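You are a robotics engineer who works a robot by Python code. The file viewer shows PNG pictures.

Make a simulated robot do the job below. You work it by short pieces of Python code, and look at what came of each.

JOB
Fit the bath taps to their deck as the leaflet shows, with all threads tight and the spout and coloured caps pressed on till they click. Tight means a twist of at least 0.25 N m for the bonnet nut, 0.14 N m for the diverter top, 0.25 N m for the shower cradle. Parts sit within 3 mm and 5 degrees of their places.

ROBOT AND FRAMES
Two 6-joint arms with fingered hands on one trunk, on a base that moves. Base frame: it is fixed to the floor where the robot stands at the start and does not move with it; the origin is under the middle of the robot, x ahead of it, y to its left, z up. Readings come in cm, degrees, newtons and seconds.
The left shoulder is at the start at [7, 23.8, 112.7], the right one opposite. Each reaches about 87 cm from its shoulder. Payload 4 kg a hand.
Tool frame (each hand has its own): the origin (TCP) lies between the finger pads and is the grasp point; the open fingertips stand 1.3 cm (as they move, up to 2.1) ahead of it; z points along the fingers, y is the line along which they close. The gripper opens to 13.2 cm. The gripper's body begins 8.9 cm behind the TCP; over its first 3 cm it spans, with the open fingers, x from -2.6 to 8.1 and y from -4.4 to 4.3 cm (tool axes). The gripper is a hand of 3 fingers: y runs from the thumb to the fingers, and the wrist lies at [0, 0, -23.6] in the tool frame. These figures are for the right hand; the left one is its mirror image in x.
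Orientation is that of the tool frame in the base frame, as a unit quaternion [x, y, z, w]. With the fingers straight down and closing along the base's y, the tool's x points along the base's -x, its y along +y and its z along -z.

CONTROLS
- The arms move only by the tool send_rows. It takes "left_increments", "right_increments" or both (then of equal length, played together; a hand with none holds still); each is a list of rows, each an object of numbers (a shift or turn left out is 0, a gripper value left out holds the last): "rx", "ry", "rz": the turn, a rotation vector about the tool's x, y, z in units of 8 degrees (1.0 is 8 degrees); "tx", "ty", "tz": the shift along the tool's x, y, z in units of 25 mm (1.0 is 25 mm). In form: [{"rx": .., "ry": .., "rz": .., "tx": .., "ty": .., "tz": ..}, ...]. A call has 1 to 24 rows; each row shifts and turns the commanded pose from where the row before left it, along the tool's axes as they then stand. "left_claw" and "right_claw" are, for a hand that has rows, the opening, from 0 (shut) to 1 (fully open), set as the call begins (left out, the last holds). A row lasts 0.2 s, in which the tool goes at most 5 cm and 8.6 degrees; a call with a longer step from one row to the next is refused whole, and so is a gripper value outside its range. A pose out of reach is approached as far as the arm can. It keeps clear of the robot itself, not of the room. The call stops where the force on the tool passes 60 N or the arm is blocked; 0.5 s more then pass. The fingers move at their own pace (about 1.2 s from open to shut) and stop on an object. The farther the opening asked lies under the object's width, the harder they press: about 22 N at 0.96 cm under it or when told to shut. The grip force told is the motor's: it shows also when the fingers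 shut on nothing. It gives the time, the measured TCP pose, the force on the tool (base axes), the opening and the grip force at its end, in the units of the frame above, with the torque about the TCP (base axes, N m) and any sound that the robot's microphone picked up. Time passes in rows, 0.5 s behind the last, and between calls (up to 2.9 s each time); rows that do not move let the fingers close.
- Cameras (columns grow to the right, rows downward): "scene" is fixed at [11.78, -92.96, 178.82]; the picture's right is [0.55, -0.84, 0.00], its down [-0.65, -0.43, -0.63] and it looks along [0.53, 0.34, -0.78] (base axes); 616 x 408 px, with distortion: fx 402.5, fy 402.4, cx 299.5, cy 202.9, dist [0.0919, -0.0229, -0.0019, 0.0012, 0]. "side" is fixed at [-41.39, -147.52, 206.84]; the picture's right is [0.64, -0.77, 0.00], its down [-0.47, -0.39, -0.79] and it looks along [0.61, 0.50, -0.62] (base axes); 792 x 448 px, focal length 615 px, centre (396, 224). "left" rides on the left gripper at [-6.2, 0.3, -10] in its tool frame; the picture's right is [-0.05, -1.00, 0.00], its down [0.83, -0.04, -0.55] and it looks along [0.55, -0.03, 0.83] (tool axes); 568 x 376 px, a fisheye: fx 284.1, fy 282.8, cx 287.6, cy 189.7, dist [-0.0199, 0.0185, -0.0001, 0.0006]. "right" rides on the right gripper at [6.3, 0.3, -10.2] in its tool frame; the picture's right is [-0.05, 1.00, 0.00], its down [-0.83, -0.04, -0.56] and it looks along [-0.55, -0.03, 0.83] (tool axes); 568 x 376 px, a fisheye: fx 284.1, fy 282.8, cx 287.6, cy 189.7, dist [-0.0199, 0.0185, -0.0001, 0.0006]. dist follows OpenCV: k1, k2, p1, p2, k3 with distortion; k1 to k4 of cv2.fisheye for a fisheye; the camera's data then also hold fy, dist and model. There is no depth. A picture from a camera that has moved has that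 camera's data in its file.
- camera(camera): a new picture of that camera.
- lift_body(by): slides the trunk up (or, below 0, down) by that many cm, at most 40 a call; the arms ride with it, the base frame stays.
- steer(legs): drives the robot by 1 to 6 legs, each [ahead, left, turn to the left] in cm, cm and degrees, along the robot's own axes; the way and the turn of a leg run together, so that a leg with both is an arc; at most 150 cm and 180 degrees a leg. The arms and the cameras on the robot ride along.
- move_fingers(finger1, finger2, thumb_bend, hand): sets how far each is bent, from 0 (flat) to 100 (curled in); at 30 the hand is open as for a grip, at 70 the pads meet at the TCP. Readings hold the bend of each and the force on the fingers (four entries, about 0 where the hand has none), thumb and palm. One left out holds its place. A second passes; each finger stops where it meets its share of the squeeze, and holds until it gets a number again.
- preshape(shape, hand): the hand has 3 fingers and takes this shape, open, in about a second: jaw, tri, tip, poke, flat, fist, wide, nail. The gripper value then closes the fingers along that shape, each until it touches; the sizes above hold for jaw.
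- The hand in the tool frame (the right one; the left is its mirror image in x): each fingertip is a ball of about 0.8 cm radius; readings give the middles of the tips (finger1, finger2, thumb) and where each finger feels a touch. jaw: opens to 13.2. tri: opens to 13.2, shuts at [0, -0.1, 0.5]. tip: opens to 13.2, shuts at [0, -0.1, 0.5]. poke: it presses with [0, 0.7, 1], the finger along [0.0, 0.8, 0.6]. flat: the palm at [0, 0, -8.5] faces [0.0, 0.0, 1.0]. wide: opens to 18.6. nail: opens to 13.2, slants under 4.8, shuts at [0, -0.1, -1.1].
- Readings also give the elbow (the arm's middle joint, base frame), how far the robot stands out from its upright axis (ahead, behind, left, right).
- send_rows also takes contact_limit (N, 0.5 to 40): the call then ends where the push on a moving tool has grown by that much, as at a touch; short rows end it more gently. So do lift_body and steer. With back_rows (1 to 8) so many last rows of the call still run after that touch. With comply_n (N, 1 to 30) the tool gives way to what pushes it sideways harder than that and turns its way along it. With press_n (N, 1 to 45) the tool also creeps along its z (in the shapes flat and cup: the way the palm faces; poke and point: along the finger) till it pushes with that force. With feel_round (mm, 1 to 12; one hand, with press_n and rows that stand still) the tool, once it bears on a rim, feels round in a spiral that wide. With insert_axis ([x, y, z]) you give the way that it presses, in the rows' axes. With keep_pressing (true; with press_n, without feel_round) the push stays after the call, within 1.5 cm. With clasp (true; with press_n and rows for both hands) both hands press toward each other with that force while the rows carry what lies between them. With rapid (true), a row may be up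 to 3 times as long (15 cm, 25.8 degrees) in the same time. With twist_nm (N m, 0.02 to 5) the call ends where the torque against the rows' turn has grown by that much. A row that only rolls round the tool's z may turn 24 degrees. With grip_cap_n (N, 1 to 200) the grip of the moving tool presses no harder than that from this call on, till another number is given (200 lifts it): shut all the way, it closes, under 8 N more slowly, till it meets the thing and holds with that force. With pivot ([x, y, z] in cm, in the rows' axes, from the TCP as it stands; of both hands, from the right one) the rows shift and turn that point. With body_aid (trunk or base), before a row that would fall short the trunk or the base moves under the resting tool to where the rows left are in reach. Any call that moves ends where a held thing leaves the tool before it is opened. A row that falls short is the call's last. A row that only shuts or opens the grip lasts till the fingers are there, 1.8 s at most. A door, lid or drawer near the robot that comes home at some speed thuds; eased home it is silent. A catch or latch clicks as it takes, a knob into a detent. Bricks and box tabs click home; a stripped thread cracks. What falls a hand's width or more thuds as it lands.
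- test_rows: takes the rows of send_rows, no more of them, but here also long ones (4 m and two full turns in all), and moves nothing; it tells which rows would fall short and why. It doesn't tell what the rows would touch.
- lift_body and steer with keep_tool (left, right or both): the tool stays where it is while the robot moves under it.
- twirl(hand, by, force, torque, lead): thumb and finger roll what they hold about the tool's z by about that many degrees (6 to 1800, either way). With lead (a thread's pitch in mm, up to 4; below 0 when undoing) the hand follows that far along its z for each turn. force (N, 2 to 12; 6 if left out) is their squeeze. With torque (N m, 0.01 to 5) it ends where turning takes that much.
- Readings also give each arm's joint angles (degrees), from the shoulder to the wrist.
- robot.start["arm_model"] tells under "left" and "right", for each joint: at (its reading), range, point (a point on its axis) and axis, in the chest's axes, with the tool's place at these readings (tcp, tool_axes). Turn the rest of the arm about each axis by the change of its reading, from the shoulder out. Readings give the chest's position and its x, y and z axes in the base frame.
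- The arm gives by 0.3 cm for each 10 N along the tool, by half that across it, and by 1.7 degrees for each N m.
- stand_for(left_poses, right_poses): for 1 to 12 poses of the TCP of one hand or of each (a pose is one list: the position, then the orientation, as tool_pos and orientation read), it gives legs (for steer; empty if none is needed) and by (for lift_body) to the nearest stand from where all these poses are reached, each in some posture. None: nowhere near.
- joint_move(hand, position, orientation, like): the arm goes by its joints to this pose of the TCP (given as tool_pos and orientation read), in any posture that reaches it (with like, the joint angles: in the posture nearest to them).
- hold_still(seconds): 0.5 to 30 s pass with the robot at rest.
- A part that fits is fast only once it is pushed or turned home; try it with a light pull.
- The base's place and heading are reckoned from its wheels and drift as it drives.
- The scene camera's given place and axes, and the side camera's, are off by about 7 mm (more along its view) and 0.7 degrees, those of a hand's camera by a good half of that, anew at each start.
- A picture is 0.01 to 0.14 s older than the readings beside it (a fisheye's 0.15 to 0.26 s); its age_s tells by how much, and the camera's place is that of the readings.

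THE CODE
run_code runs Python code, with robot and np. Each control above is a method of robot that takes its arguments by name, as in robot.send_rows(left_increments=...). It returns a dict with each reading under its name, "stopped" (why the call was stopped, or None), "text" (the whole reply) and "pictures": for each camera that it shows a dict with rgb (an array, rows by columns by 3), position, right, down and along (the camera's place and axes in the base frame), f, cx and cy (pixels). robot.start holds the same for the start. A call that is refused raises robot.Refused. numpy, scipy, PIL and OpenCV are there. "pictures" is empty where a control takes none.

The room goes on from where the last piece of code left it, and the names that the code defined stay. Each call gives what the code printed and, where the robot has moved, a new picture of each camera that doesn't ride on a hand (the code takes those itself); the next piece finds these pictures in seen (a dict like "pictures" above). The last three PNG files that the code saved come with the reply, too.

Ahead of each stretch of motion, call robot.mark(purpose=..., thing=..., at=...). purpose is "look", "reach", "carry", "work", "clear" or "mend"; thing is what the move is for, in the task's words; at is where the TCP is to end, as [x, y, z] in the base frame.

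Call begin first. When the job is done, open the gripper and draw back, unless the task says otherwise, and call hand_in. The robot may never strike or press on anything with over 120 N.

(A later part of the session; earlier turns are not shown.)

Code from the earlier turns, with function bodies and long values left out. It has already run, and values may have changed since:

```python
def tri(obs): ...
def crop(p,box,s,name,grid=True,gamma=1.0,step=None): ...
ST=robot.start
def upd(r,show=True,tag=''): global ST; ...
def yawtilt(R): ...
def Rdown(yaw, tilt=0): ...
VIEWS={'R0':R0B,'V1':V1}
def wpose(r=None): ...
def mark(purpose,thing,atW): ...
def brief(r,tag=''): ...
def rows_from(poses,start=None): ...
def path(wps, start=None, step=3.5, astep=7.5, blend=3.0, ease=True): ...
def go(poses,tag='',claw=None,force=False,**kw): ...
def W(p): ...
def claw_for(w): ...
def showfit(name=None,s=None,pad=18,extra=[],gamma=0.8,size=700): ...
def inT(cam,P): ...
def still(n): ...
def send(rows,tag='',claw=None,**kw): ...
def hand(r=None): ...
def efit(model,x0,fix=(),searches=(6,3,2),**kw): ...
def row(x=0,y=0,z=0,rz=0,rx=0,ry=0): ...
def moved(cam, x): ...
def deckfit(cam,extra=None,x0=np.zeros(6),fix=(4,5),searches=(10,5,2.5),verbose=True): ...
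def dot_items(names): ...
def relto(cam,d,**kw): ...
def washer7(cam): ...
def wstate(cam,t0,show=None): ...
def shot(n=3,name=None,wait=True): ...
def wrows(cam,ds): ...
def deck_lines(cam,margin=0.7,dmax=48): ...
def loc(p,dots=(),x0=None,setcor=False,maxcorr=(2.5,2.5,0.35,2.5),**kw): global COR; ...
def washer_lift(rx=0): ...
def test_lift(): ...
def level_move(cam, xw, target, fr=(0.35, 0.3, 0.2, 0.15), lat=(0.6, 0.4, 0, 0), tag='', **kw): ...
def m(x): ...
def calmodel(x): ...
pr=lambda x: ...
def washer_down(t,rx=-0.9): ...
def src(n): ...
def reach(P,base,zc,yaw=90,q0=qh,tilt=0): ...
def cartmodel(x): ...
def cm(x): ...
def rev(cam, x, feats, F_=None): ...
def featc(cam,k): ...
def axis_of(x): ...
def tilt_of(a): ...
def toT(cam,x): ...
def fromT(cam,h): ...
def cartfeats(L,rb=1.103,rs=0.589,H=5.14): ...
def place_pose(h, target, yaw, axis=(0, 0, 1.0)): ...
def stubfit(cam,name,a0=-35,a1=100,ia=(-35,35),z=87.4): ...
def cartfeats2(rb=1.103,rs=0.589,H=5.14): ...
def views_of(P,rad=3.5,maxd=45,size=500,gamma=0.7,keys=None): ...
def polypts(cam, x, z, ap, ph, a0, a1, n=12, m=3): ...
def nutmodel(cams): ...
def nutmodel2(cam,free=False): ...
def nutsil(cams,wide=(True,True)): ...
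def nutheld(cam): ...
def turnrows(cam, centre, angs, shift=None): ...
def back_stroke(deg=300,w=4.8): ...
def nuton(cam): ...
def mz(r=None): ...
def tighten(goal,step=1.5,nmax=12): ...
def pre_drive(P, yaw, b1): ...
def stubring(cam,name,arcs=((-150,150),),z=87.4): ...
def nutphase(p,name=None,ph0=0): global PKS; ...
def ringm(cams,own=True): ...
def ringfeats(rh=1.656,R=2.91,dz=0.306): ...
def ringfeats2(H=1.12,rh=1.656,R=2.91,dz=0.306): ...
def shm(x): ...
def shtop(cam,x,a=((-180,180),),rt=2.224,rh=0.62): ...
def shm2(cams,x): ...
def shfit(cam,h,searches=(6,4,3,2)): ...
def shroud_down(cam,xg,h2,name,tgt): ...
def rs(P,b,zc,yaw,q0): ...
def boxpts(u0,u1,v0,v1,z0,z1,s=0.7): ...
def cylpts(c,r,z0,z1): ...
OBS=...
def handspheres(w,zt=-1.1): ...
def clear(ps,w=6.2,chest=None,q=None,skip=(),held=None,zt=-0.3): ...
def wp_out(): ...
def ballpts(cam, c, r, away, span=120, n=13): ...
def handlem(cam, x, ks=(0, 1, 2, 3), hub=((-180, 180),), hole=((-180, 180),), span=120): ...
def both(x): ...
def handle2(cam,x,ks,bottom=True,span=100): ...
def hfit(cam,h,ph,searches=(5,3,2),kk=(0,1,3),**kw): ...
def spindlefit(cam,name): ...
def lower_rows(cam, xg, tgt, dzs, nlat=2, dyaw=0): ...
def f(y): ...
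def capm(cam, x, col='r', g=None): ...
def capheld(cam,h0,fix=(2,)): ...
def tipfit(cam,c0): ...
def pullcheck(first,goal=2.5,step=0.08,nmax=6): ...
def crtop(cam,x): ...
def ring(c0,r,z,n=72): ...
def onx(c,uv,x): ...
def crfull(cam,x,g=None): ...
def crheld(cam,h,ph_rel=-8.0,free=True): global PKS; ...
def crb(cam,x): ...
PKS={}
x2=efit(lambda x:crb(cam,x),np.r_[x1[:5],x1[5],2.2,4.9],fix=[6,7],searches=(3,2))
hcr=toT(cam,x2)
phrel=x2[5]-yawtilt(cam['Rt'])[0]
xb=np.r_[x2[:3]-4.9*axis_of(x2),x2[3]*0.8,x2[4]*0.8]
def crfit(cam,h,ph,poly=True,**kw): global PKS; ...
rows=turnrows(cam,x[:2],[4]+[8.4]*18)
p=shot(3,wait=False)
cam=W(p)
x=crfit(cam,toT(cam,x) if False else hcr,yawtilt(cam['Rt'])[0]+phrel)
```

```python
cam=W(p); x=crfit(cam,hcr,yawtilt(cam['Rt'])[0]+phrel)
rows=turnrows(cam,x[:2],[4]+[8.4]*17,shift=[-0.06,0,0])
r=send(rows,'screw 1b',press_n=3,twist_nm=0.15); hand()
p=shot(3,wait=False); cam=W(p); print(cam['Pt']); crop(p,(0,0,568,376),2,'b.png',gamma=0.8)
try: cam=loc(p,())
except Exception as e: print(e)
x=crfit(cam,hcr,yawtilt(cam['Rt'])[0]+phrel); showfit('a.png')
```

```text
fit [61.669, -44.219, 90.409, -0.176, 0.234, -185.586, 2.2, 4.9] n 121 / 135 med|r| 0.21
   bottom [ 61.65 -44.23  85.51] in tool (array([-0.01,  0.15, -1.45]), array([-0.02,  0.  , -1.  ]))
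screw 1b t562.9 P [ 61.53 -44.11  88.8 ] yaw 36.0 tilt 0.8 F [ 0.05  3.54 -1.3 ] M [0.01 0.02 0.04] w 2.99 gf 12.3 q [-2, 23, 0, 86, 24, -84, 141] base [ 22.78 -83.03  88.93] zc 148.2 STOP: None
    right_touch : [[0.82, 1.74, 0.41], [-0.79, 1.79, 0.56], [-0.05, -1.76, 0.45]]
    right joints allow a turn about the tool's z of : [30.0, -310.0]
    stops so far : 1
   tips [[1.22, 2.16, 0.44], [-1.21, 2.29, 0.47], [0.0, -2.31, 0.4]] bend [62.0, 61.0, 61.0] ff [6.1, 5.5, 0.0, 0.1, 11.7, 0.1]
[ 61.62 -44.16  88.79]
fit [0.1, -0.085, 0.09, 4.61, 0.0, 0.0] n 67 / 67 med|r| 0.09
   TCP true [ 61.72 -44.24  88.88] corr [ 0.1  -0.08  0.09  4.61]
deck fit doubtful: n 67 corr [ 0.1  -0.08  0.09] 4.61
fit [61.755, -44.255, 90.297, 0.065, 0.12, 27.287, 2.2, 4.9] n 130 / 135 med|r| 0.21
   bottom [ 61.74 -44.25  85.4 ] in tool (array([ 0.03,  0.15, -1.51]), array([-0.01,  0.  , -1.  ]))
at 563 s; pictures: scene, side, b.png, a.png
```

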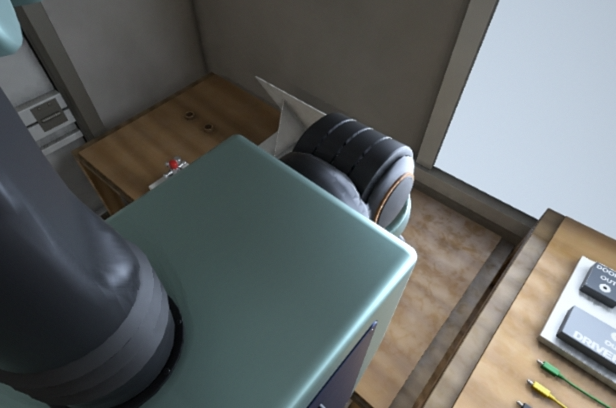

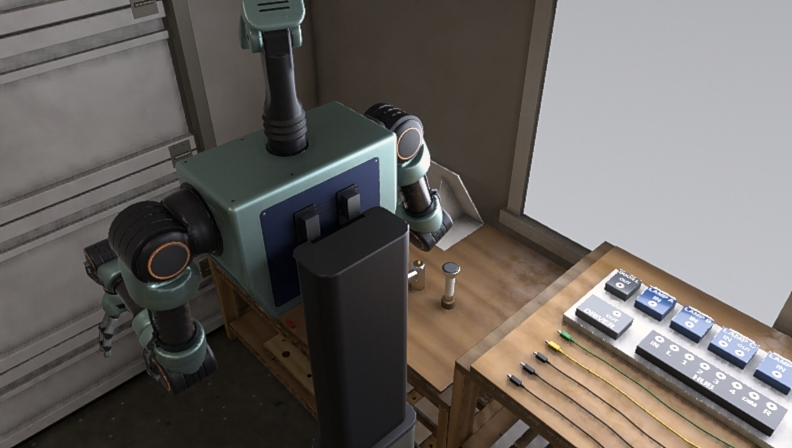

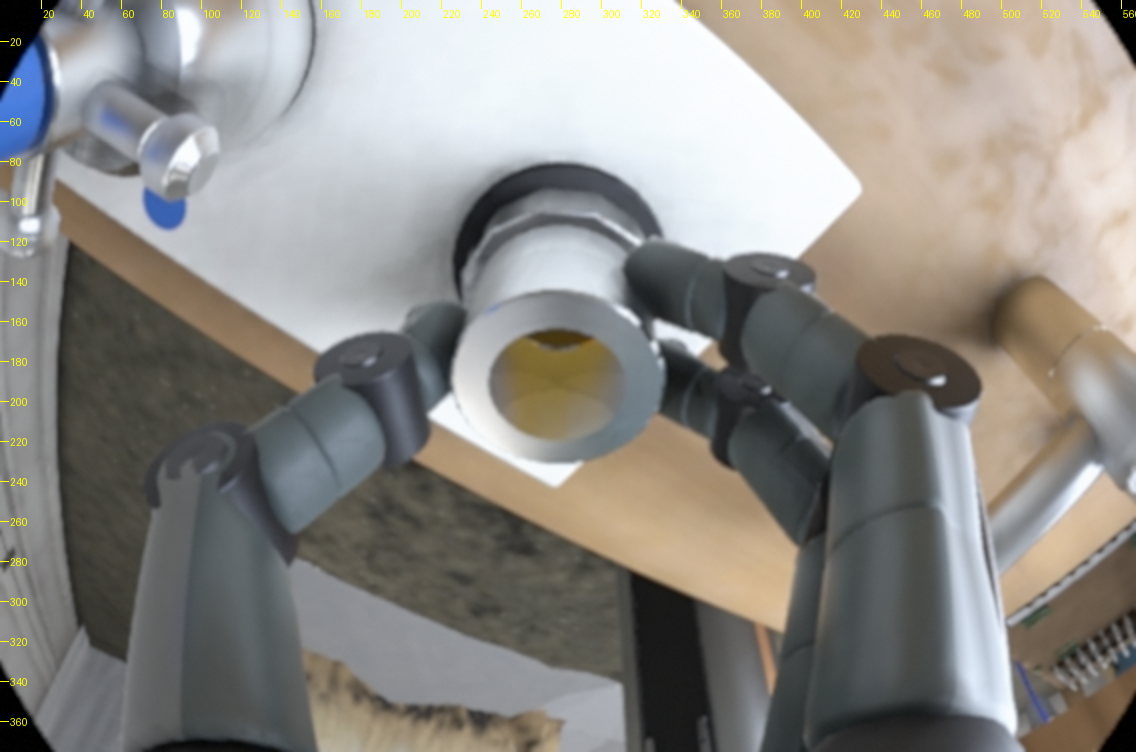

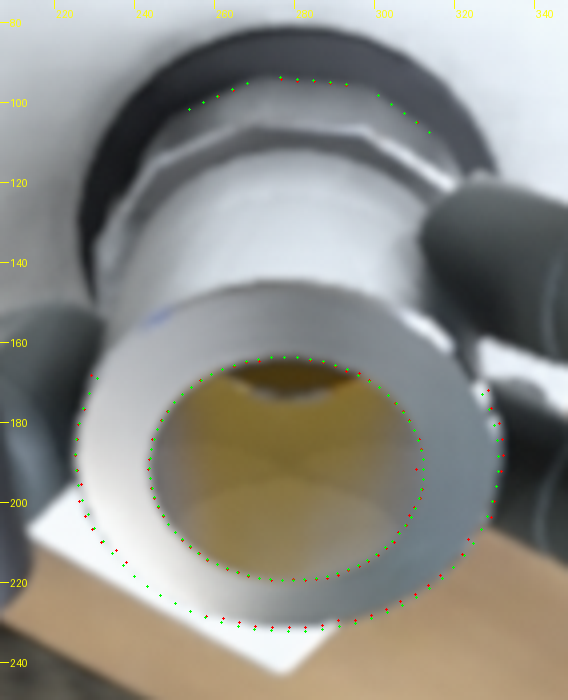

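```python
p=shot(3); cam=loc(p,()); x=crfit(cam,hcr,yawtilt(cam['Rt'])[0]+phrel); showfit('a.png'); brief(ST); print(yawtilt(cam['Rt']))
```

```text
fit [0.12, -0.133, 0.088, -0.24, 0.0, 0.0] n 69 / 69 med|r| 0.08
   TCP true [ 61.74 -44.24  88.88] corr [ 0.12 -0.13  0.09 -0.24]
fit [61.85, -44.337, 90.367, 0.154, 0.021, 27.246, 2.2, 4.9] n 130 / 135 med|r| 0.20
   bottom [ 61.85 -44.32  85.47] in tool (array([ 0.01,  0.14, -1.49]), array([-0.02,  0.  , -1.  ]))
 t563.5 P [ 61.53 -44.11  88.78] yaw 35.9 tilt 0.8 F [0.65 3.61 2.6 ] M [0.02 0.   0.05] w 3.01 gf 12.6 q [-2, 23, 0, 86, 24, -84, 142] base [ 22.78 -83.03  88.93] zc 148.2 STOP: None
    left_mean force : [-0.06, 0.11, -0.33]
    right_mean force : [0.83, 2.04, 1.49]
    right_touch : [[0.76, 1.65, 0.48], [-0.77, 1.82, 0.5], [-0.03, -1.69, 0.35]]
    stops so far : 1
(np.float64(35.63573478090617), np.float64(0.816233097755408))
at 563 s; pictures: scene, side, a.png
```

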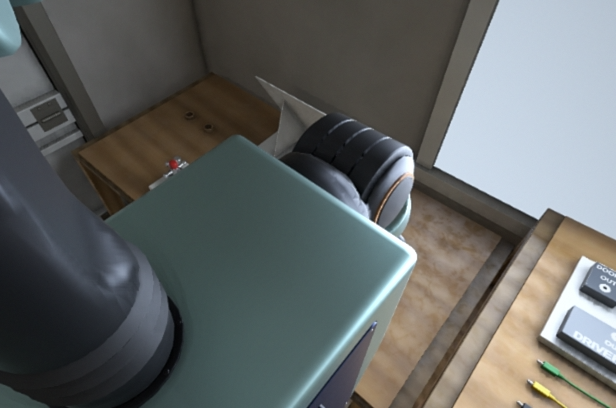

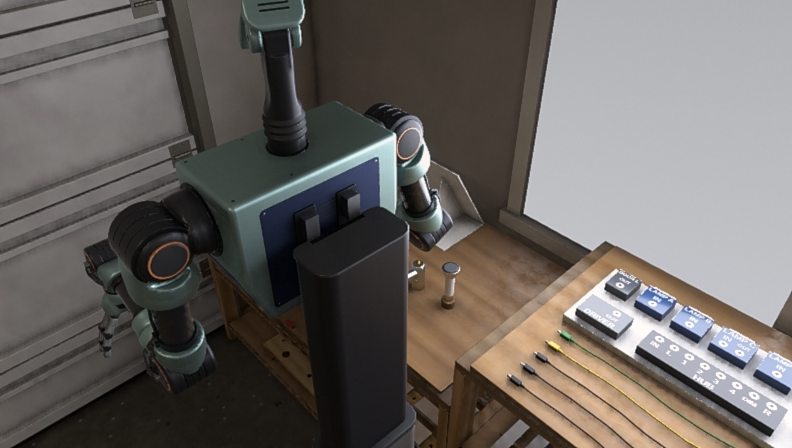

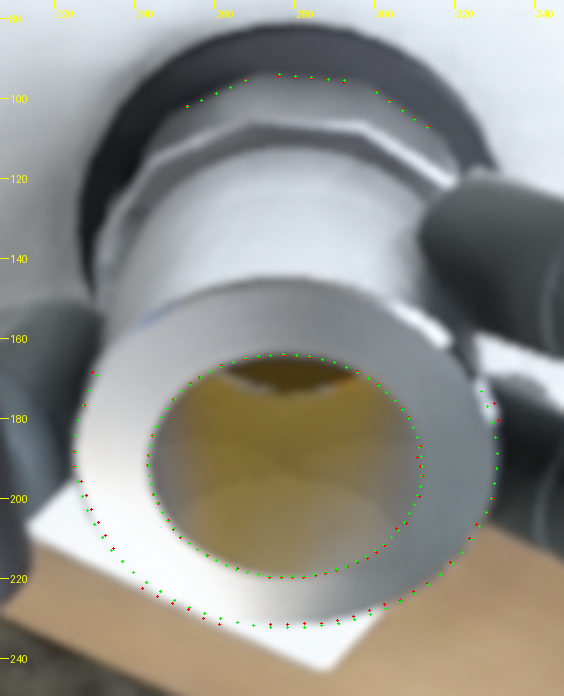

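```python
yaw0=yawtilt(cam['Rt'])[0]
Pn=np.array([x[0],x[1],cam['Pt'][2]+0.05]); Rn=Rdown(yaw0)
rows=still(1)+rows_from([(Pn,Rn)],(cam['Pt'],cam['Rt']))+[row(rz=-302/13)]*13
r=send(rows,'wind back',claw=claw_for(4.9)); hand()
p=shot(3); cam=loc(p,()); ph=x[5]; hh=(inT(cam,x[:3]),cam['Rt'].T@[0,0,1.]); x=crfit(cam,hh,ph); showfit('a.png')
```

```text
wind back t568.6 P [ 61.64 -44.27  88.9 ] yaw -21.7 tilt 0.5 F [-0.42  0.15  0.1 ] M [-0.01  0.01 -0.03] w 4.72 gf 0.1 q [-3, 23, 0, 87, 23, -84, -161] base [ 22.78 -83.03  88.93] zc 148.2 STOP: None
    right joints allow a turn about the tool's z of : [330.0, -10.0]
    stops so far : 1
   tips [[1.19, 3.19, 0.51], [-1.21, 3.27, 0.61], [0.02, -3.25, 0.41]] bend [55.0, 55.0, 56.0] ff [0.0, 0.0, 0.0, 0.0, 0.0, 0.0]
fit [0.107, -0.064, 0.034, -0.053, 0.0, 0.0] n 139 / 139 med|r| 0.01
   TCP true [ 61.77 -44.38  88.87] corr [ 0.11 -0.06  0.03 -0.05]
fit [61.857, -44.352, 90.378, -0.128, 0.013, 27.193, 2.2, 4.9] n 130 / 135 med|r| 0.18
   bottom [ 61.86 -44.36  85.48] in tool (array([ 0.06, -0.05, -1.51]), array([-0.  ,  0.01, -1.  ]))
at 569 s; pictures: scene, side, a.png
```

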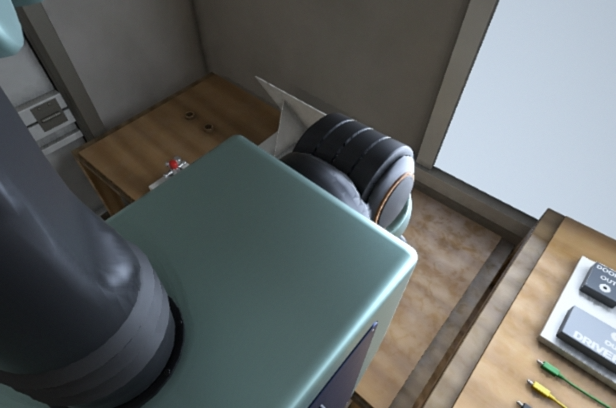

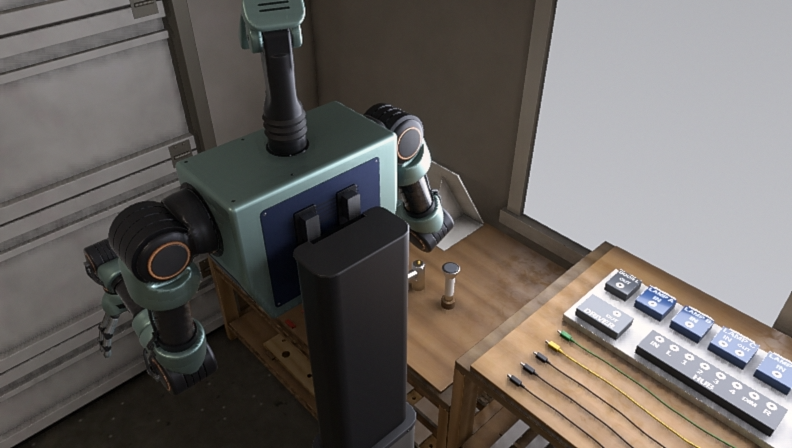

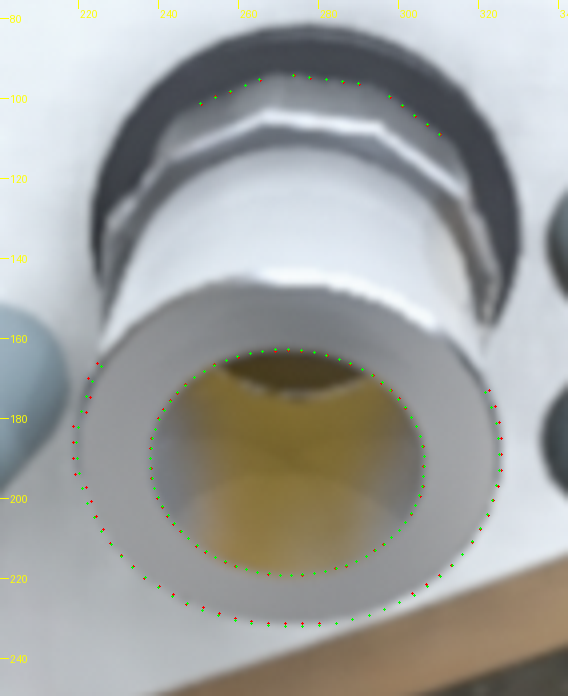

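```python
def fstroke(tag,deg=305,step=17,press=3,tw=0.15,cap=14,pre=[]):
    r=send(pre+still(3),'grip',claw=0,grip_cap_n=cap)
    n=int(np.ceil(deg/step))
    r=send([row(rz=deg/n/2)]+[row(rz=deg/n)]*(n-1)+[row(rz=deg/n/2)],tag,press_n=press,twist_nm=tw); hand(); return r
r=fstroke('screw 2',pre=[row(x=0.03,y=-0.04)])
p=shot(3); cam=loc(p,()); x=crfit(cam,(inT(cam,x[:3]-[0,0,0.15]),cam['Rt'].T@[0,0,1.]),x[5]+yawtilt(cam['Rt'])[0]+21.7); showfit('a.png')
```

```text
grip t570.6 P [ 61.62 -44.24  88.87] yaw -22.0 tilt 0.5 F [ 0.16  0.32 -0.1 ] M [-0.03 -0.01 -0.02] w 2.97 gf 10.8 q [-3, 23, 0, 87, 23, -84, -160] base [ 22.78 -83.03  88.93] zc 148.2 STOP: None
    left_mean force : [0.11, -0.2, 0.3]
    right_mean force : [-0.06, -0.43, -0.03]
    right_touch : [[0.91, 1.48, 0.47], [-1.02, 1.61, 0.51], [-0.16, -1.98, 0.47]]
    right joints allow a turn about the tool's z of : [330.0, -10.0]
    stops so far : 1
screw 2 t575.0 P [ 61.74 -44.22  88.52] yaw 32.8 tilt 0.3 F [2.38 1.92 2.5 ] M [-0.04 -0.02  0.04] w 3.01 gf 13.5 q [-3, 23, 0, 86, 23, -84, 145] base [ 22.78 -83.03  88.83] zc 148.2 STOP: None
    right_touch : [[0.89, 1.5, 0.41], [-0.96, 1.57, 0.5], [-0.16, -1.93, 0.42]]
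    right joints allow a turn about the tool's z of : [20.0, -310.0]
    stops so far : 1
   tips [[1.16, 2.05, 0.4], [-1.2, 2.07, 0.51], [0.04, -2.53, 0.4]] bend [63.0, 62.0, 60.0] ff [6.6, 8.0, 0.0, 0.1, 13.7, 0.0]
fit [0.097, -0.191, 0.081, -0.147, 0.0, 0.0] n 71 / 71 med|r| 0.09
   TCP true [ 61.85 -44.44  88.64] corr [ 0.1  -0.19  0.08 -0.15]
fit [61.856, -44.35, 90.232, -0.006, 0.109, 83.382, 2.2, 4.9] n 127 / 135 med|r| 0.19
   bottom [ 61.85 -44.35  85.33] in tool (array([ 0.05, -0.07, -1.59]), array([ 0.,  0., -1.]))
at 575 s; pictures: scene, side, a.png
```

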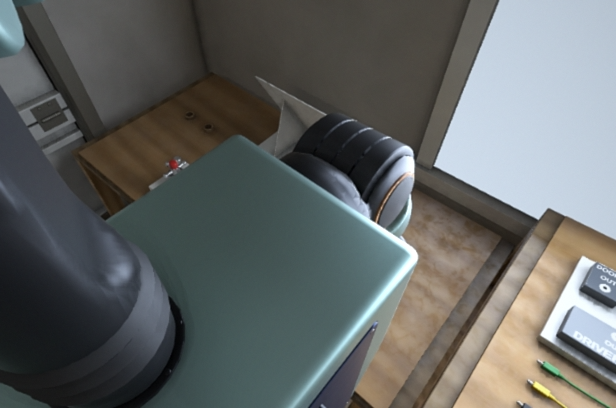

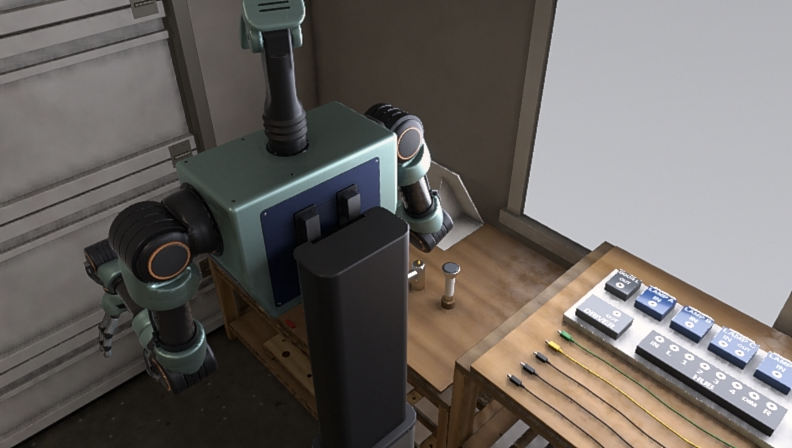

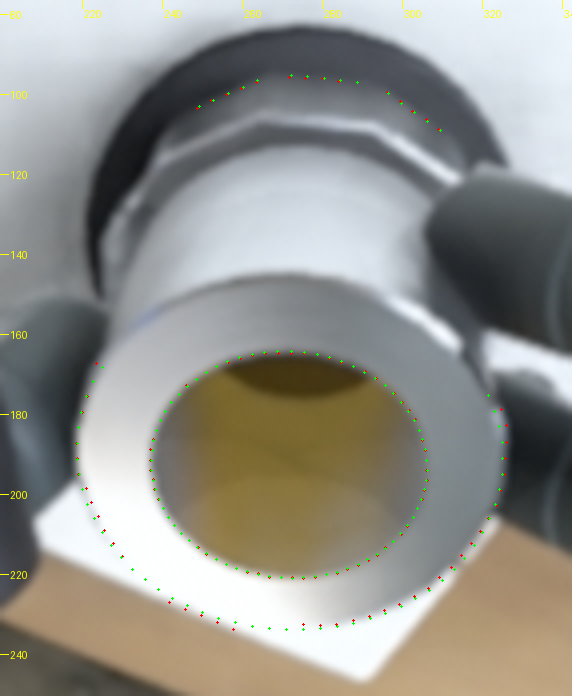

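```python
def crcycle(tag,**kw):
    global x,cam,p
    r=send(still(1)+[row(z=-0.12)]+[row(rz=-305/13)]*13,'wind back',claw=claw_for(4.9))
    y0=yawtilt(wpose()[1])[0]
    r=fstroke(tag,**kw)
    p=shot(3); 
    try: cam=loc(p,())
    except Exception as e: print(e); cam=W(p)
    d=(y0-yawtilt(wpose()[1])[0])%360; print('turned',d)
    x=crfit(cam,(inT(cam,[61.85,-44.35,x[2]-0.2*d/360]),cam['Rt'].T@[0,0,1.]),x[5]-d+1); showfit('a.png'); return r
r=crcycle('screw 3')
```

```text
wind back t579.8 P [ 61.72 -44.21  88.53] yaw -21.7 tilt 0.1 F [ 0.16 -0.48 -0.2 ] M [ 0.02 -0.02 -0.03] w 4.83 gf 0.0 q [-3, 22, 0, 86, 23, -84, -161] base [ 22.78 -83.03  88.93] zc 148.1 STOP: None
    right joints allow a turn about the tool's z of : [330.0, -10.0]
    stops so far : 1
grip t581.3 P [ 61.66 -44.01  88.57] yaw -21.9 tilt 0.0 F [ 1.32  2.29 -0.3 ] M [0.05 0.04 0.03] w 3.0 gf 13.5 q [-3, 22, 0, 86, 23, -84, -161] base [ 22.78 -83.02  88.93] zc 148.1 STOP: None
    left_mean force : [-0.01, 0.02, 0.04]
    right_mean force : [0.45, 0.48, 0.18]
    right_touch : [[0.83, 1.85, 0.53], [-0.86, 1.59, 0.49], [0.09, -1.67, 0.43]]
    right joints allow a turn about the tool's z of : [330.0, -10.0]
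    stops so far : 1
screw 3 t585.6 P [ 61.57 -44.15  88.45] yaw 33.1 tilt 0.1 F [-0.88  1.4   2.5 ] M [0.03 0.01 0.05] w 3.0 gf 14.3 q [-3, 22, 0, 86, 23, -83, 144] base [ 22.78 -83.02  88.93] zc 148.2 STOP: None
    right_touch : [[0.81, 1.91, 0.55], [-0.89, 1.72, 0.54], [0.11, -1.73, 0.34]]
    right joints allow a turn about the tool's z of : [20.0, -310.0]
    stops so far : 1
   tips [[1.18, 2.27, 0.5], [-1.17, 2.19, 0.47], [0.01, -2.29, 0.45]] bend [61.0, 62.0, 61.0] ff [6.7, 6.6, 0.0, 0.0, 13.8, 0.1]
fit [0.119, -0.17, 0.04, -0.037, 0.0, 0.0] n 73 / 73 med|r| 0.07
   TCP true [ 61.68 -44.31  88.42] corr [ 0.12 -0.17  0.04 -0.04]
turned 305.27227845680494
fit [61.855, -44.348, 90.095, -0.434, -0.125, -220.367, 2.2, 4.9] n 124 / 135 med|r| 0.21
   bottom [ 61.87 -44.38  85.2 ] in tool (array([ 0.13,  0.13, -1.67]), array([ 0.  , -0.01, -1.  ]))
at 586 s; pictures: scene, side, a.png
```

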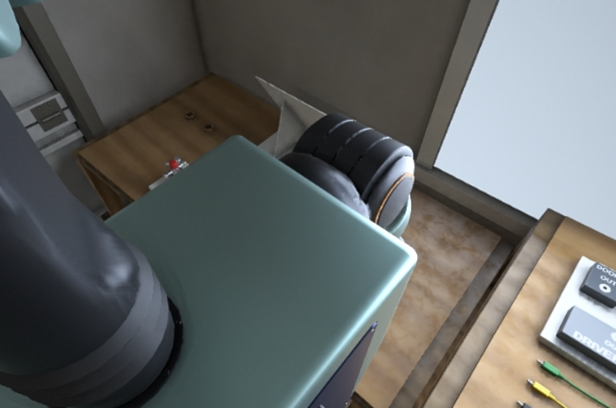

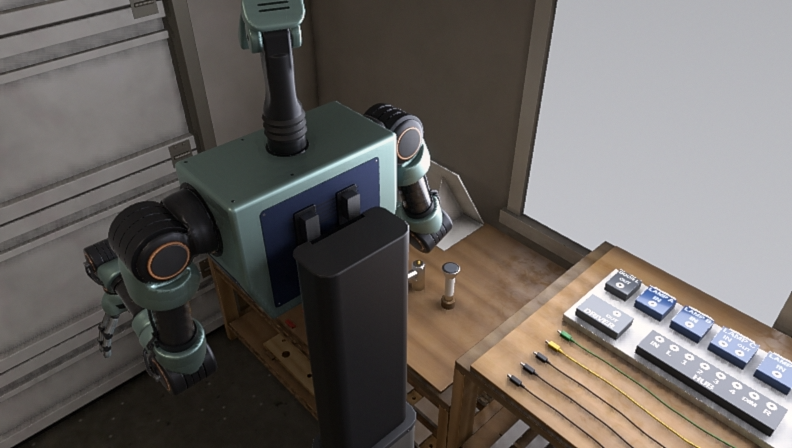

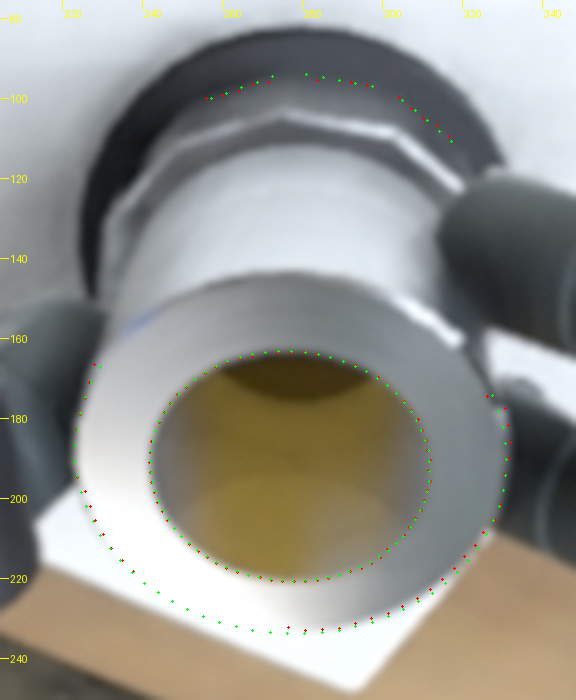

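```python
r=crcycle('screw 4',cap=200,pre=[row(x=0.03,y=-0.03)])
```

```text
wind back t590.4 P [ 61.71 -44.18  88.42] yaw -21.9 tilt 0.4 F [ 0.6   0.08 -0.1 ] M [0.02 0.03 0.04] w 4.84 gf 0.1 q [-3, 23, 0, 86, 23, -84, -161] base [ 22.78 -83.03  88.93] zc 148.2 STOP: None
    right joints allow a turn about the tool's z of : [330.0, -10.0]
    stops so far : 1
grip t591.9 P [ 61.6  -44.1   88.38] yaw -22.1 tilt 0.6 F [ 1.84  1.35 -0.3 ] M [-0.05  0.   -0.05] w 2.98 gf 22.2 q [-2, 23, 0, 86, 23, -84, -161] base [ 22.78 -83.02  88.93] zc 148.3 STOP: None
    left_mean force : [-0.18, -0.05, -0.15]
    right_mean force : [1.36, 0.53, 0.01]
    right_touch : [[0.83, 1.69, 0.48], [-0.87, 1.81, 0.52], [-0.09, -1.81, 0.38]]
    right joints allow a turn about the tool's z of : [330.0, -10.0]
    stops so far : 1
screw 4 t595.2 P [ 61.54 -44.19  88.3 ] yaw 133.3 tilt 0.4 F [-1.28 -0.26 -0.6 ] M [ 0.06 -0.05 -0.27] w 2.99 gf 21.8 q [-3, 22, 0, 86, 23, -83, 44] base [ 22.78 -83.02  88.93] zc 148.3 STOP: stopped in row 15 (right hand): the torque grew by the amount asked; the commanded pose is now the measured one
    right_touch : [[0.89, 1.62, 0.51], [-0.78, 1.76, 0.53], [-0.12, -1.73, 0.42]]
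    right joints allow a turn about the tool's z of : [120.0, -210.0]
    stops so far : 1
    stopped in row 15 (right hand) : the torque grew by the amount asked; the commanded pose is now the measured one
   tips [[1.13, 2.01, 0.49], [-1.18, 2.19, 0.52], [-0.02, -2.27, 0.41]] bend [63.0, 62.0, 61.0] ff [11.2, 14.9, 0.1, 0.1, 21.1, 0.0]
fit [0.182, -0.092, 0.11, 0.082, 0.0, 0.0] n 67 / 67 med|r| 0.02
   TCP true [ 61.78 -44.37  88.34] corr [ 0.18 -0.09  0.11  0.08]
turned 205.18695856263804
fit [61.848, -44.332, 89.985, -0.074, -0.984, -421.678, 2.2, 4.9] n 128 / 140 med|r| 0.22
   bottom [ 61.93 -44.34  85.09] in tool (array([-0.02,  0.07, -1.64]), array([ 0.01, -0.02, -1.  ]))
at 596 s; pictures: scene, side, a.png
```

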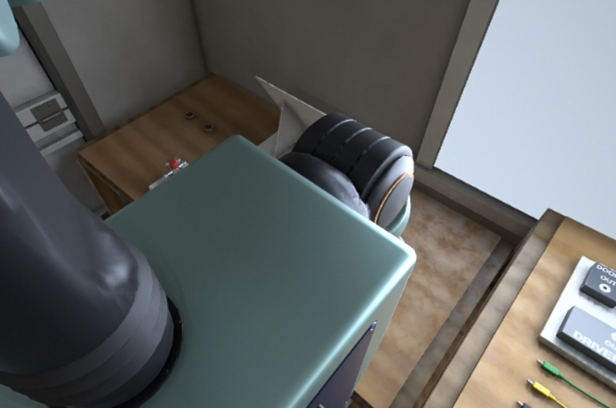

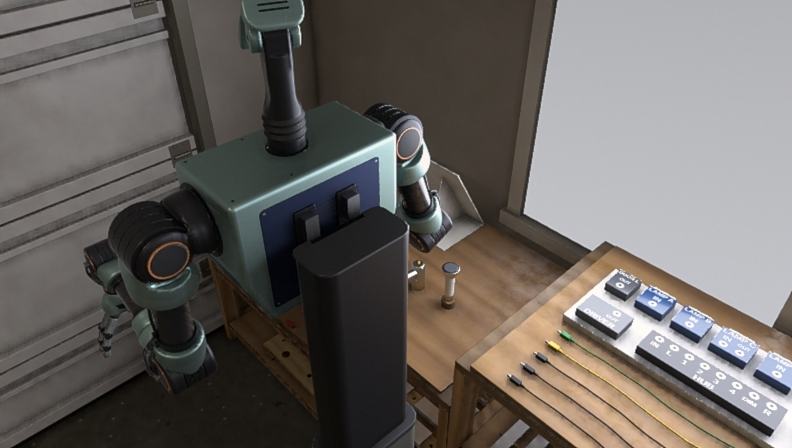

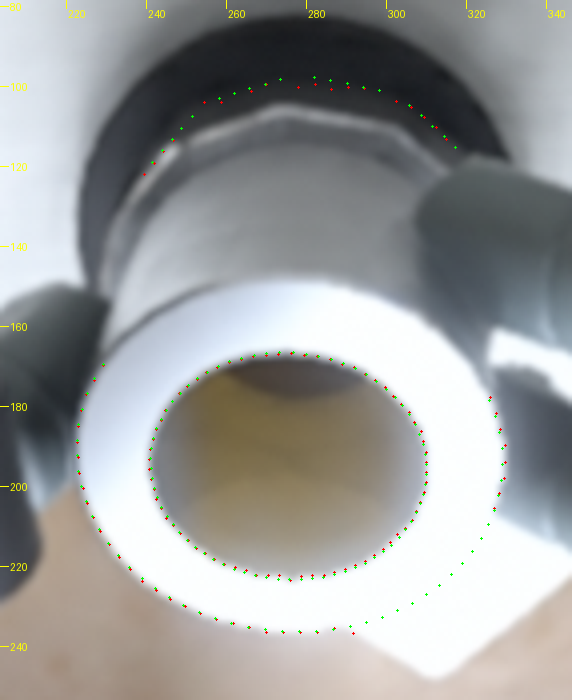

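```python
r=tighten(0.38,step=2.0,nmax=12)
r=upd(robot.hold_still(seconds=0.5)); print(mz())
```

```text
[(np.float64(131.1), -0.03), (np.float64(129.4), 0.1), (np.float64(127.9), 0.25), (np.float64(126.2), 0.35), (np.float64(124.2), 0.36), (np.float64(122.2), 0.44)]
 t599.8 P [ 61.51 -44.16  88.3 ] yaw 122.2 tilt 0.6 F [-2.94  3.25  0.6 ] M [ 0.02 -0.02  0.44] w 2.97 gf 22.2 q [-2, 22, 0, 85, 23, -83, 55] base [ 22.78 -83.03  88.93] zc 148.1 STOP: None
    right_touch : [[0.98, 1.52, 0.56], [-0.82, 1.81, 0.47], [-0.03, -1.59, 0.41]]
    right joints allow a turn about the tool's z of : [110.0, -220.0]
    stops so far : 1
   tips [[1.18, 2.09, 0.46], [-1.18, 2.19, 0.52], [-0.02, -2.27, 0.41]] bend [63.0, 62.0, 61.0] ff [15.7, 9.2, 0.1, 0.0, 20.8, 0.0]
 t600.3 P [ 61.51 -44.16  88.3 ] yaw 122.2 tilt 0.6 F [-3.42  2.28  0.1 ] M [ 0.07 -0.03  0.4 ] w 2.97 gf 21.9 q [-2, 22, 0, 85, 23, -83, 55] base [ 22.78 -83.03  88.93] zc 148.1 STOP: None
    left_mean force : [-0.22, 0.01, -0.37]
    right_mean force : [-2.93, 2.28, 0.31]
    right_touch : [[0.88, 1.64, 0.5], [-0.76, 1.7, 0.46], [0.01, -1.69, 0.43]]
    stops so far : 1
0.4
at 600 s; pictures: scene, side
```

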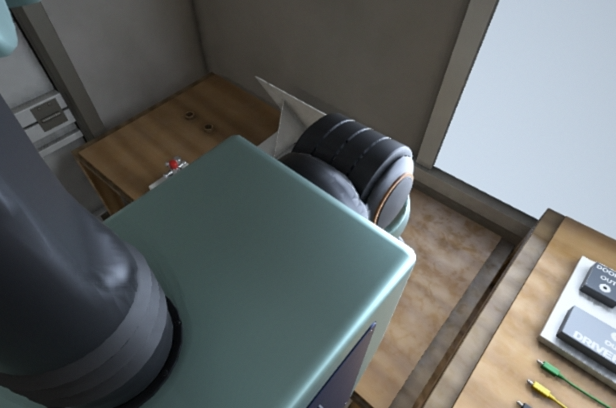

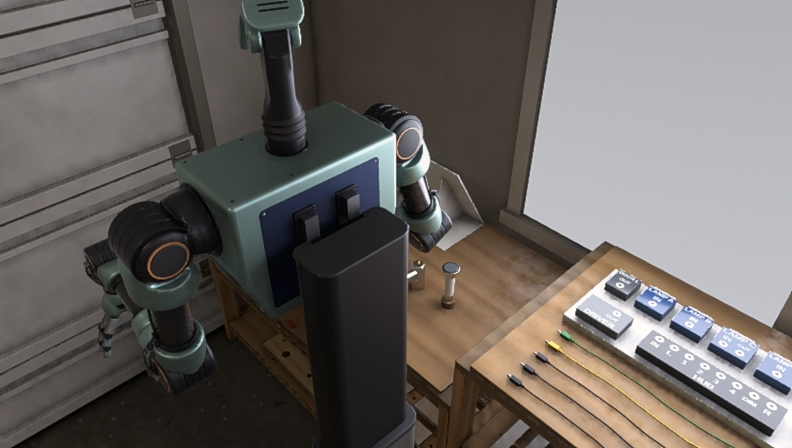

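```python
OBS['cradle']=cylpts([61.85,-44.33],2.0,85,90.0)
cam=W(shot(1,wait=False)); P0=cam['Pt']
ps=path([[63.5,-47,93.6],[70.5,-59,93.8],([71.7,-61.45,93.3],38)],start=(P0+[0,0,4.2],cam['Rt']),step=2.5,astep=8.2)
Q=clear(ps,w=4.9,zt=0.5)
mark('clear','shower cradle',P0+[0,0,4.2])
r=send(still(2)+wrows(cam,[[0,0,.4],[0,0,1.0],[0,0,1.4],[0,0,1.4]]),'release',claw=claw_for(5.2)); hand()
p=shot(2,'Vcradledone',wait=False); crop(p,(150,20,420,240),4,'a.png',gamma=0.8)
assert r['stopped'] is None
mark('reach','spout',[71.7,-61.45,88.7])
ps=path([[63.5,-47,93.6],[70.5,-59,93.8],([71.7,-61.45,93.3],38)],step=2.5,astep=8.2)
r=go(ps,'to spout',claw=claw_for(5.6)); hand()
p=shot(4,'Vspout2'); cam=W(p); crop(p,(0,0,568,376),2,'b.png',gamma=0.9)
```

```text
check n 12 err 0.01 qmin [-51.  27.  95.  28. -89.  63.] qmax [ -5.  72. 107.  56. -47. 163.] qend [-51.  72. 107.  56. -47. 163.] elbow zmin 120
{'handset': (2.1, 11, [-1.0, 6.0, -2.0]), 'spout': (0.9, 9, [-1.0, 3.0, 0.0]), 'cradle': (1.6, 0, [1.0, 3.0, 0.0])}
release t603.6 P [ 61.71 -44.18  92.46] yaw 121.3 tilt 0.5 F [-0.42 -0.66  0.8 ] M [ 0.   -0.03  0.02] w 5.21 gf 0.1 q [-4, 26, 0, 93, 26, -90, 59] base [ 22.78 -83.03  88.93] zc 148.1 STOP: None
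    right joints allow a turn about the tool's z of : [110.0, -230.0]
    stops so far : 1
   tips [[1.16, 3.4, 0.46], [-1.19, 3.39, 0.48], [0.06, -3.47, 0.39]] bend [54.0, 55.0, 54.0] ff [0.0, 0.0, 0.0, 0.0, 0.0, 0.0]
to spout t606.4 P [ 71.6  -61.56  93.17] yaw 37.9 tilt 0.3 F [-0.32 -0.65 -0.2 ] M [ 0.03  0.   -0.03] w 5.61 gf 0.0 q [-51, 73, 0, 107, 56, -46, 164] base [ 22.78 -83.03  88.93] zc 148.3 STOP: None
    right joints allow a turn about the tool's z of : [10.0, -330.0]
    stops so far : 1
   tips [[1.12, 3.58, 0.51], [-1.15, 3.47, 0.53], [-0.04, -3.67, 0.44]] bend [53.0, 54.0, 53.0] ff [0.0, 0.1, 0.0, 0.0, 0.1, 0.0]
at 607 s; pictures: scene, side, a.png, b.png
```

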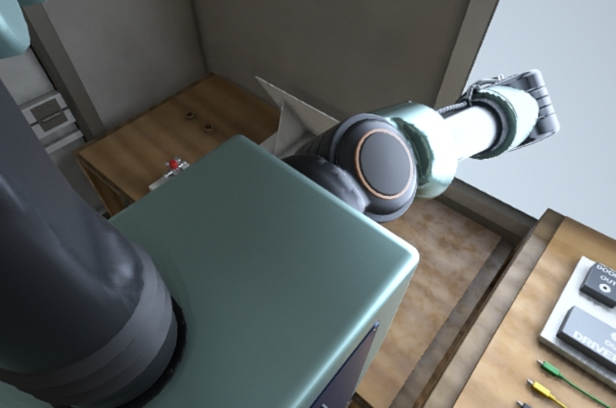

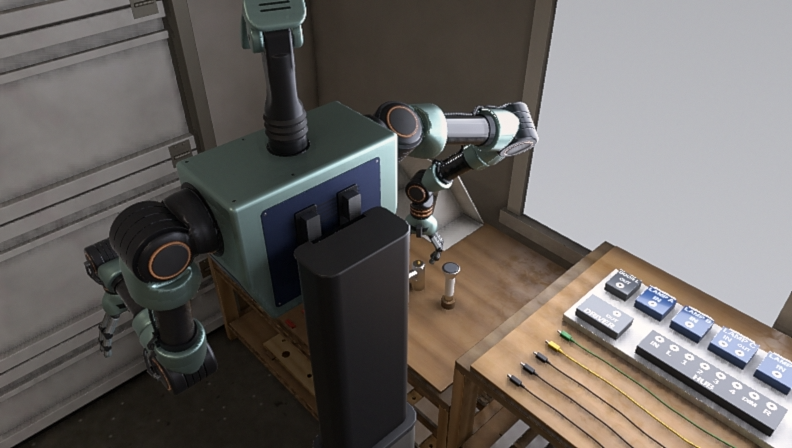

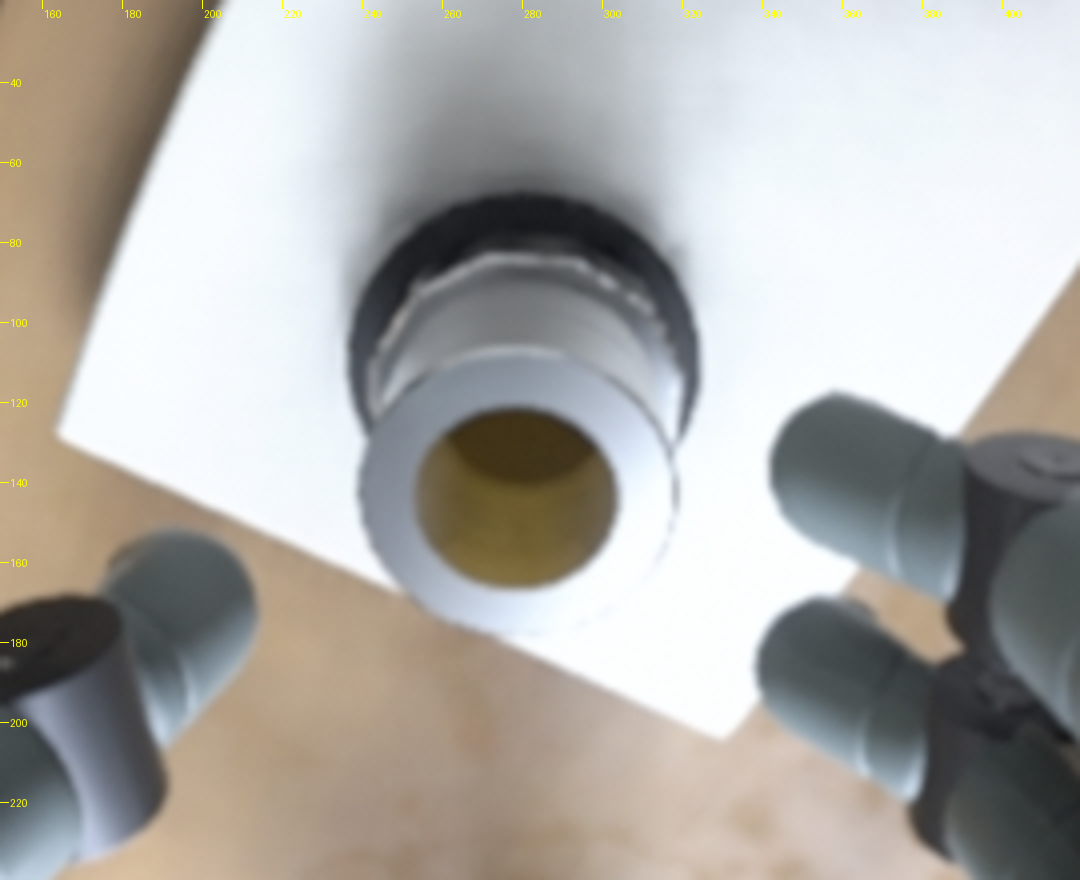

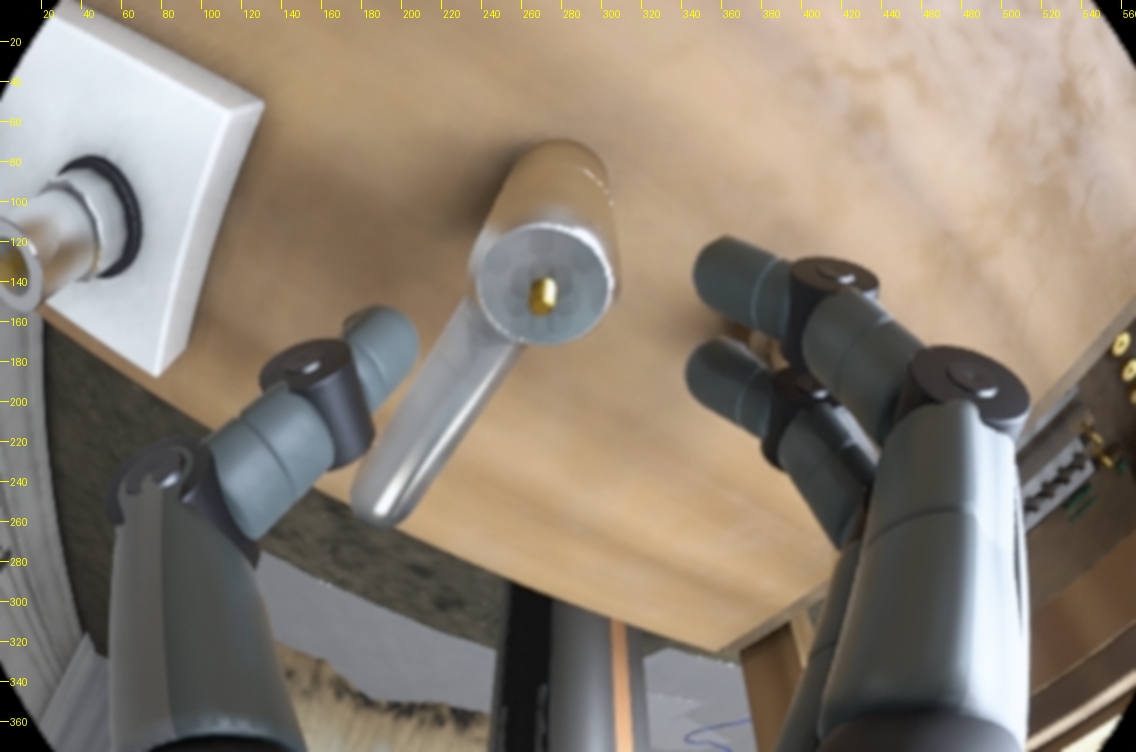

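```python
crop(p,(160,55,330,275),5,'b.png',gamma=1.0)
c73=W(VIEWS['V73'])
crop(VIEWS['V73'],(220,30,460,130),6,'c.png',gamma=1.3)
x=efit(lambda x:rev(cam,x,[('a',x[7],x[6],-180,180),('a',0,x[5],-70,70),('s',0.5,x[5],3.6,x[5],1),('s',0.5,x[5],3.6,x[5],-1)]),[71.7,-61.45,81.25,0,0,1.8,1.6,8.95],fix=[2,3,4],searches=(10,6,4,2)); showfit('a.png')
print(tri([(cam,(269.5,151.5)),(c73,(425.5,94))]), cam['Pt'])
```

```text
fit [71.798, -61.027, 81.25, 0.0, 0.0, 1.726, 1.459, 10.148] n 103 / 116 med|r| 0.29
(array([ 71.47, -61.28,  91.39]), [array([1.5, 1.1]), array([ 0.1, -1.3])]) [ 71.61 -61.5   93.18]
at 607 s; pictures: b.png, c.png, a.png
```

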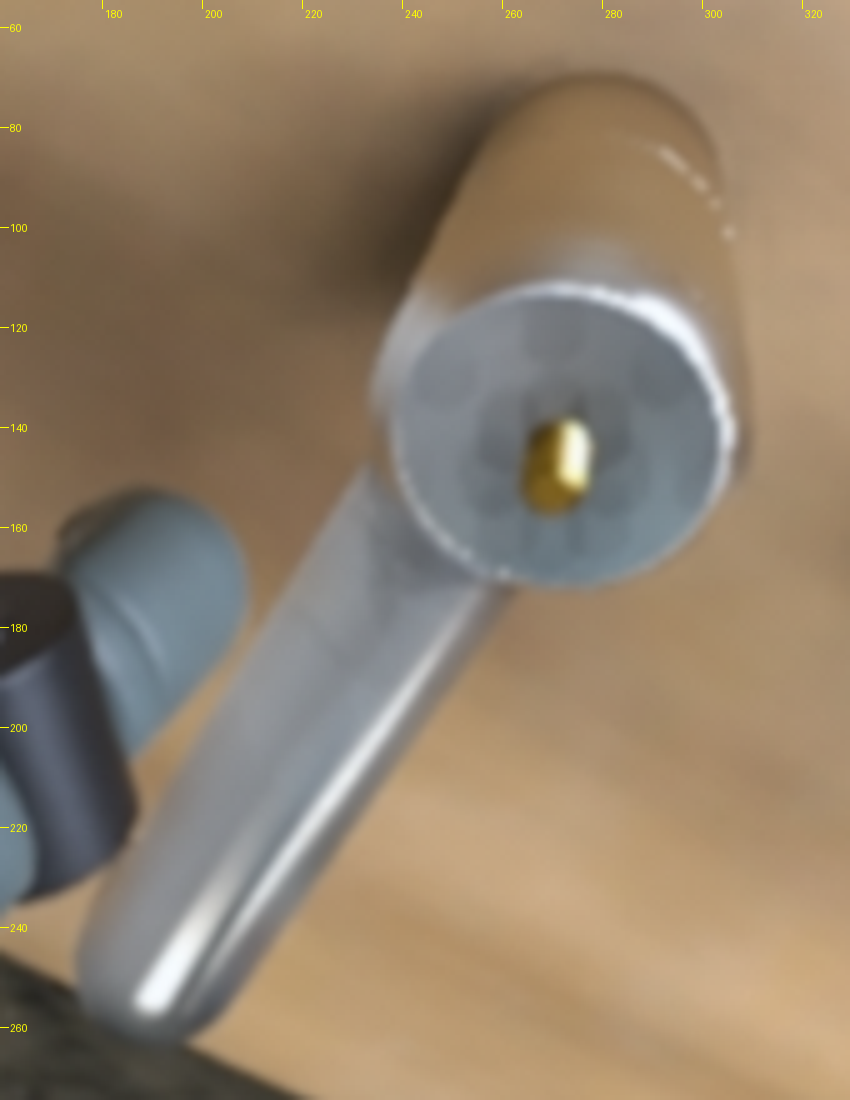

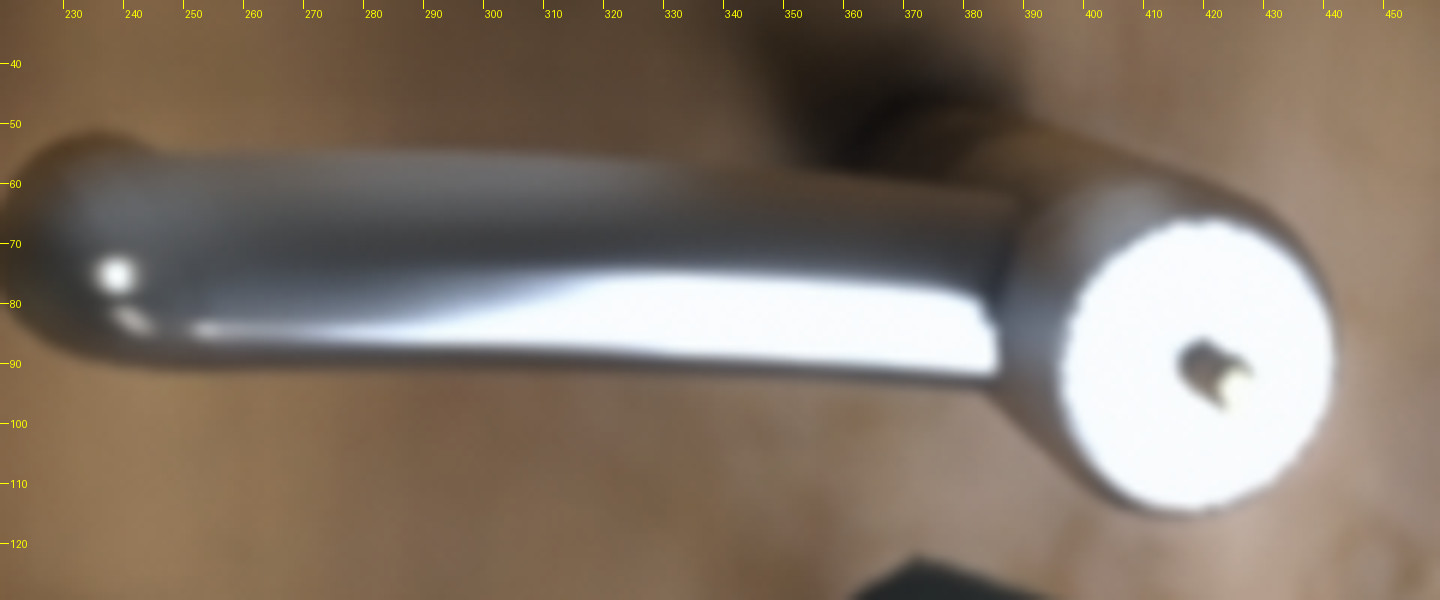

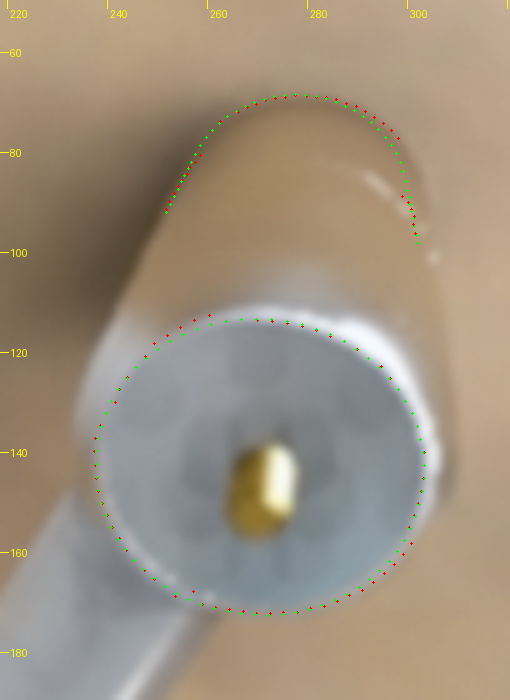

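```python
c9=W(VIEWS['V9']); c8=W(VIEWS['V8'])
def spm(x):
    # x: u,v,r,rt,h, du73,dv73, du9,dv9
    r_,rt,h=x[2:5]
    o=rev(cam,[x[0],x[1],81.25,0,0],[('a',h,rt,-180,180),('a',0,r_,-70,70),('s',0.5,r_,7.0,r_,1),('s',0.5,r_,7.5,r_,-1)])
    o+=rev(c73,[x[0]+x[5],x[1]+x[6],81.25,0,0],[('a',h,rt,-180,180),('a',0,r_,-90,10),('s',0.5,r_,7.5,r_,-1)])
    o+=rev(c9,[x[0]+x[7],x[1]+x[8],81.25,0,0],[('a',0,r_,-70,70),('s',0.5,r_,6.5,r_,1),('s',0.5,r_,6.5,r_,-1)])
    return o
X=efit(spm,[71.6,-61.45,1.88,1.62,9.1,0,0,0,0],searches=(6,4,3,2),minmag=1.0); showfit('a.png',size=600)
```

```text
fit [71.665, -61.151, 1.901, 1.577, 9.649, -0.372, -0.175, 0.338, -0.125] n 219 / 260 med|r| 0.28
at 607 s; pictures: a.png
```

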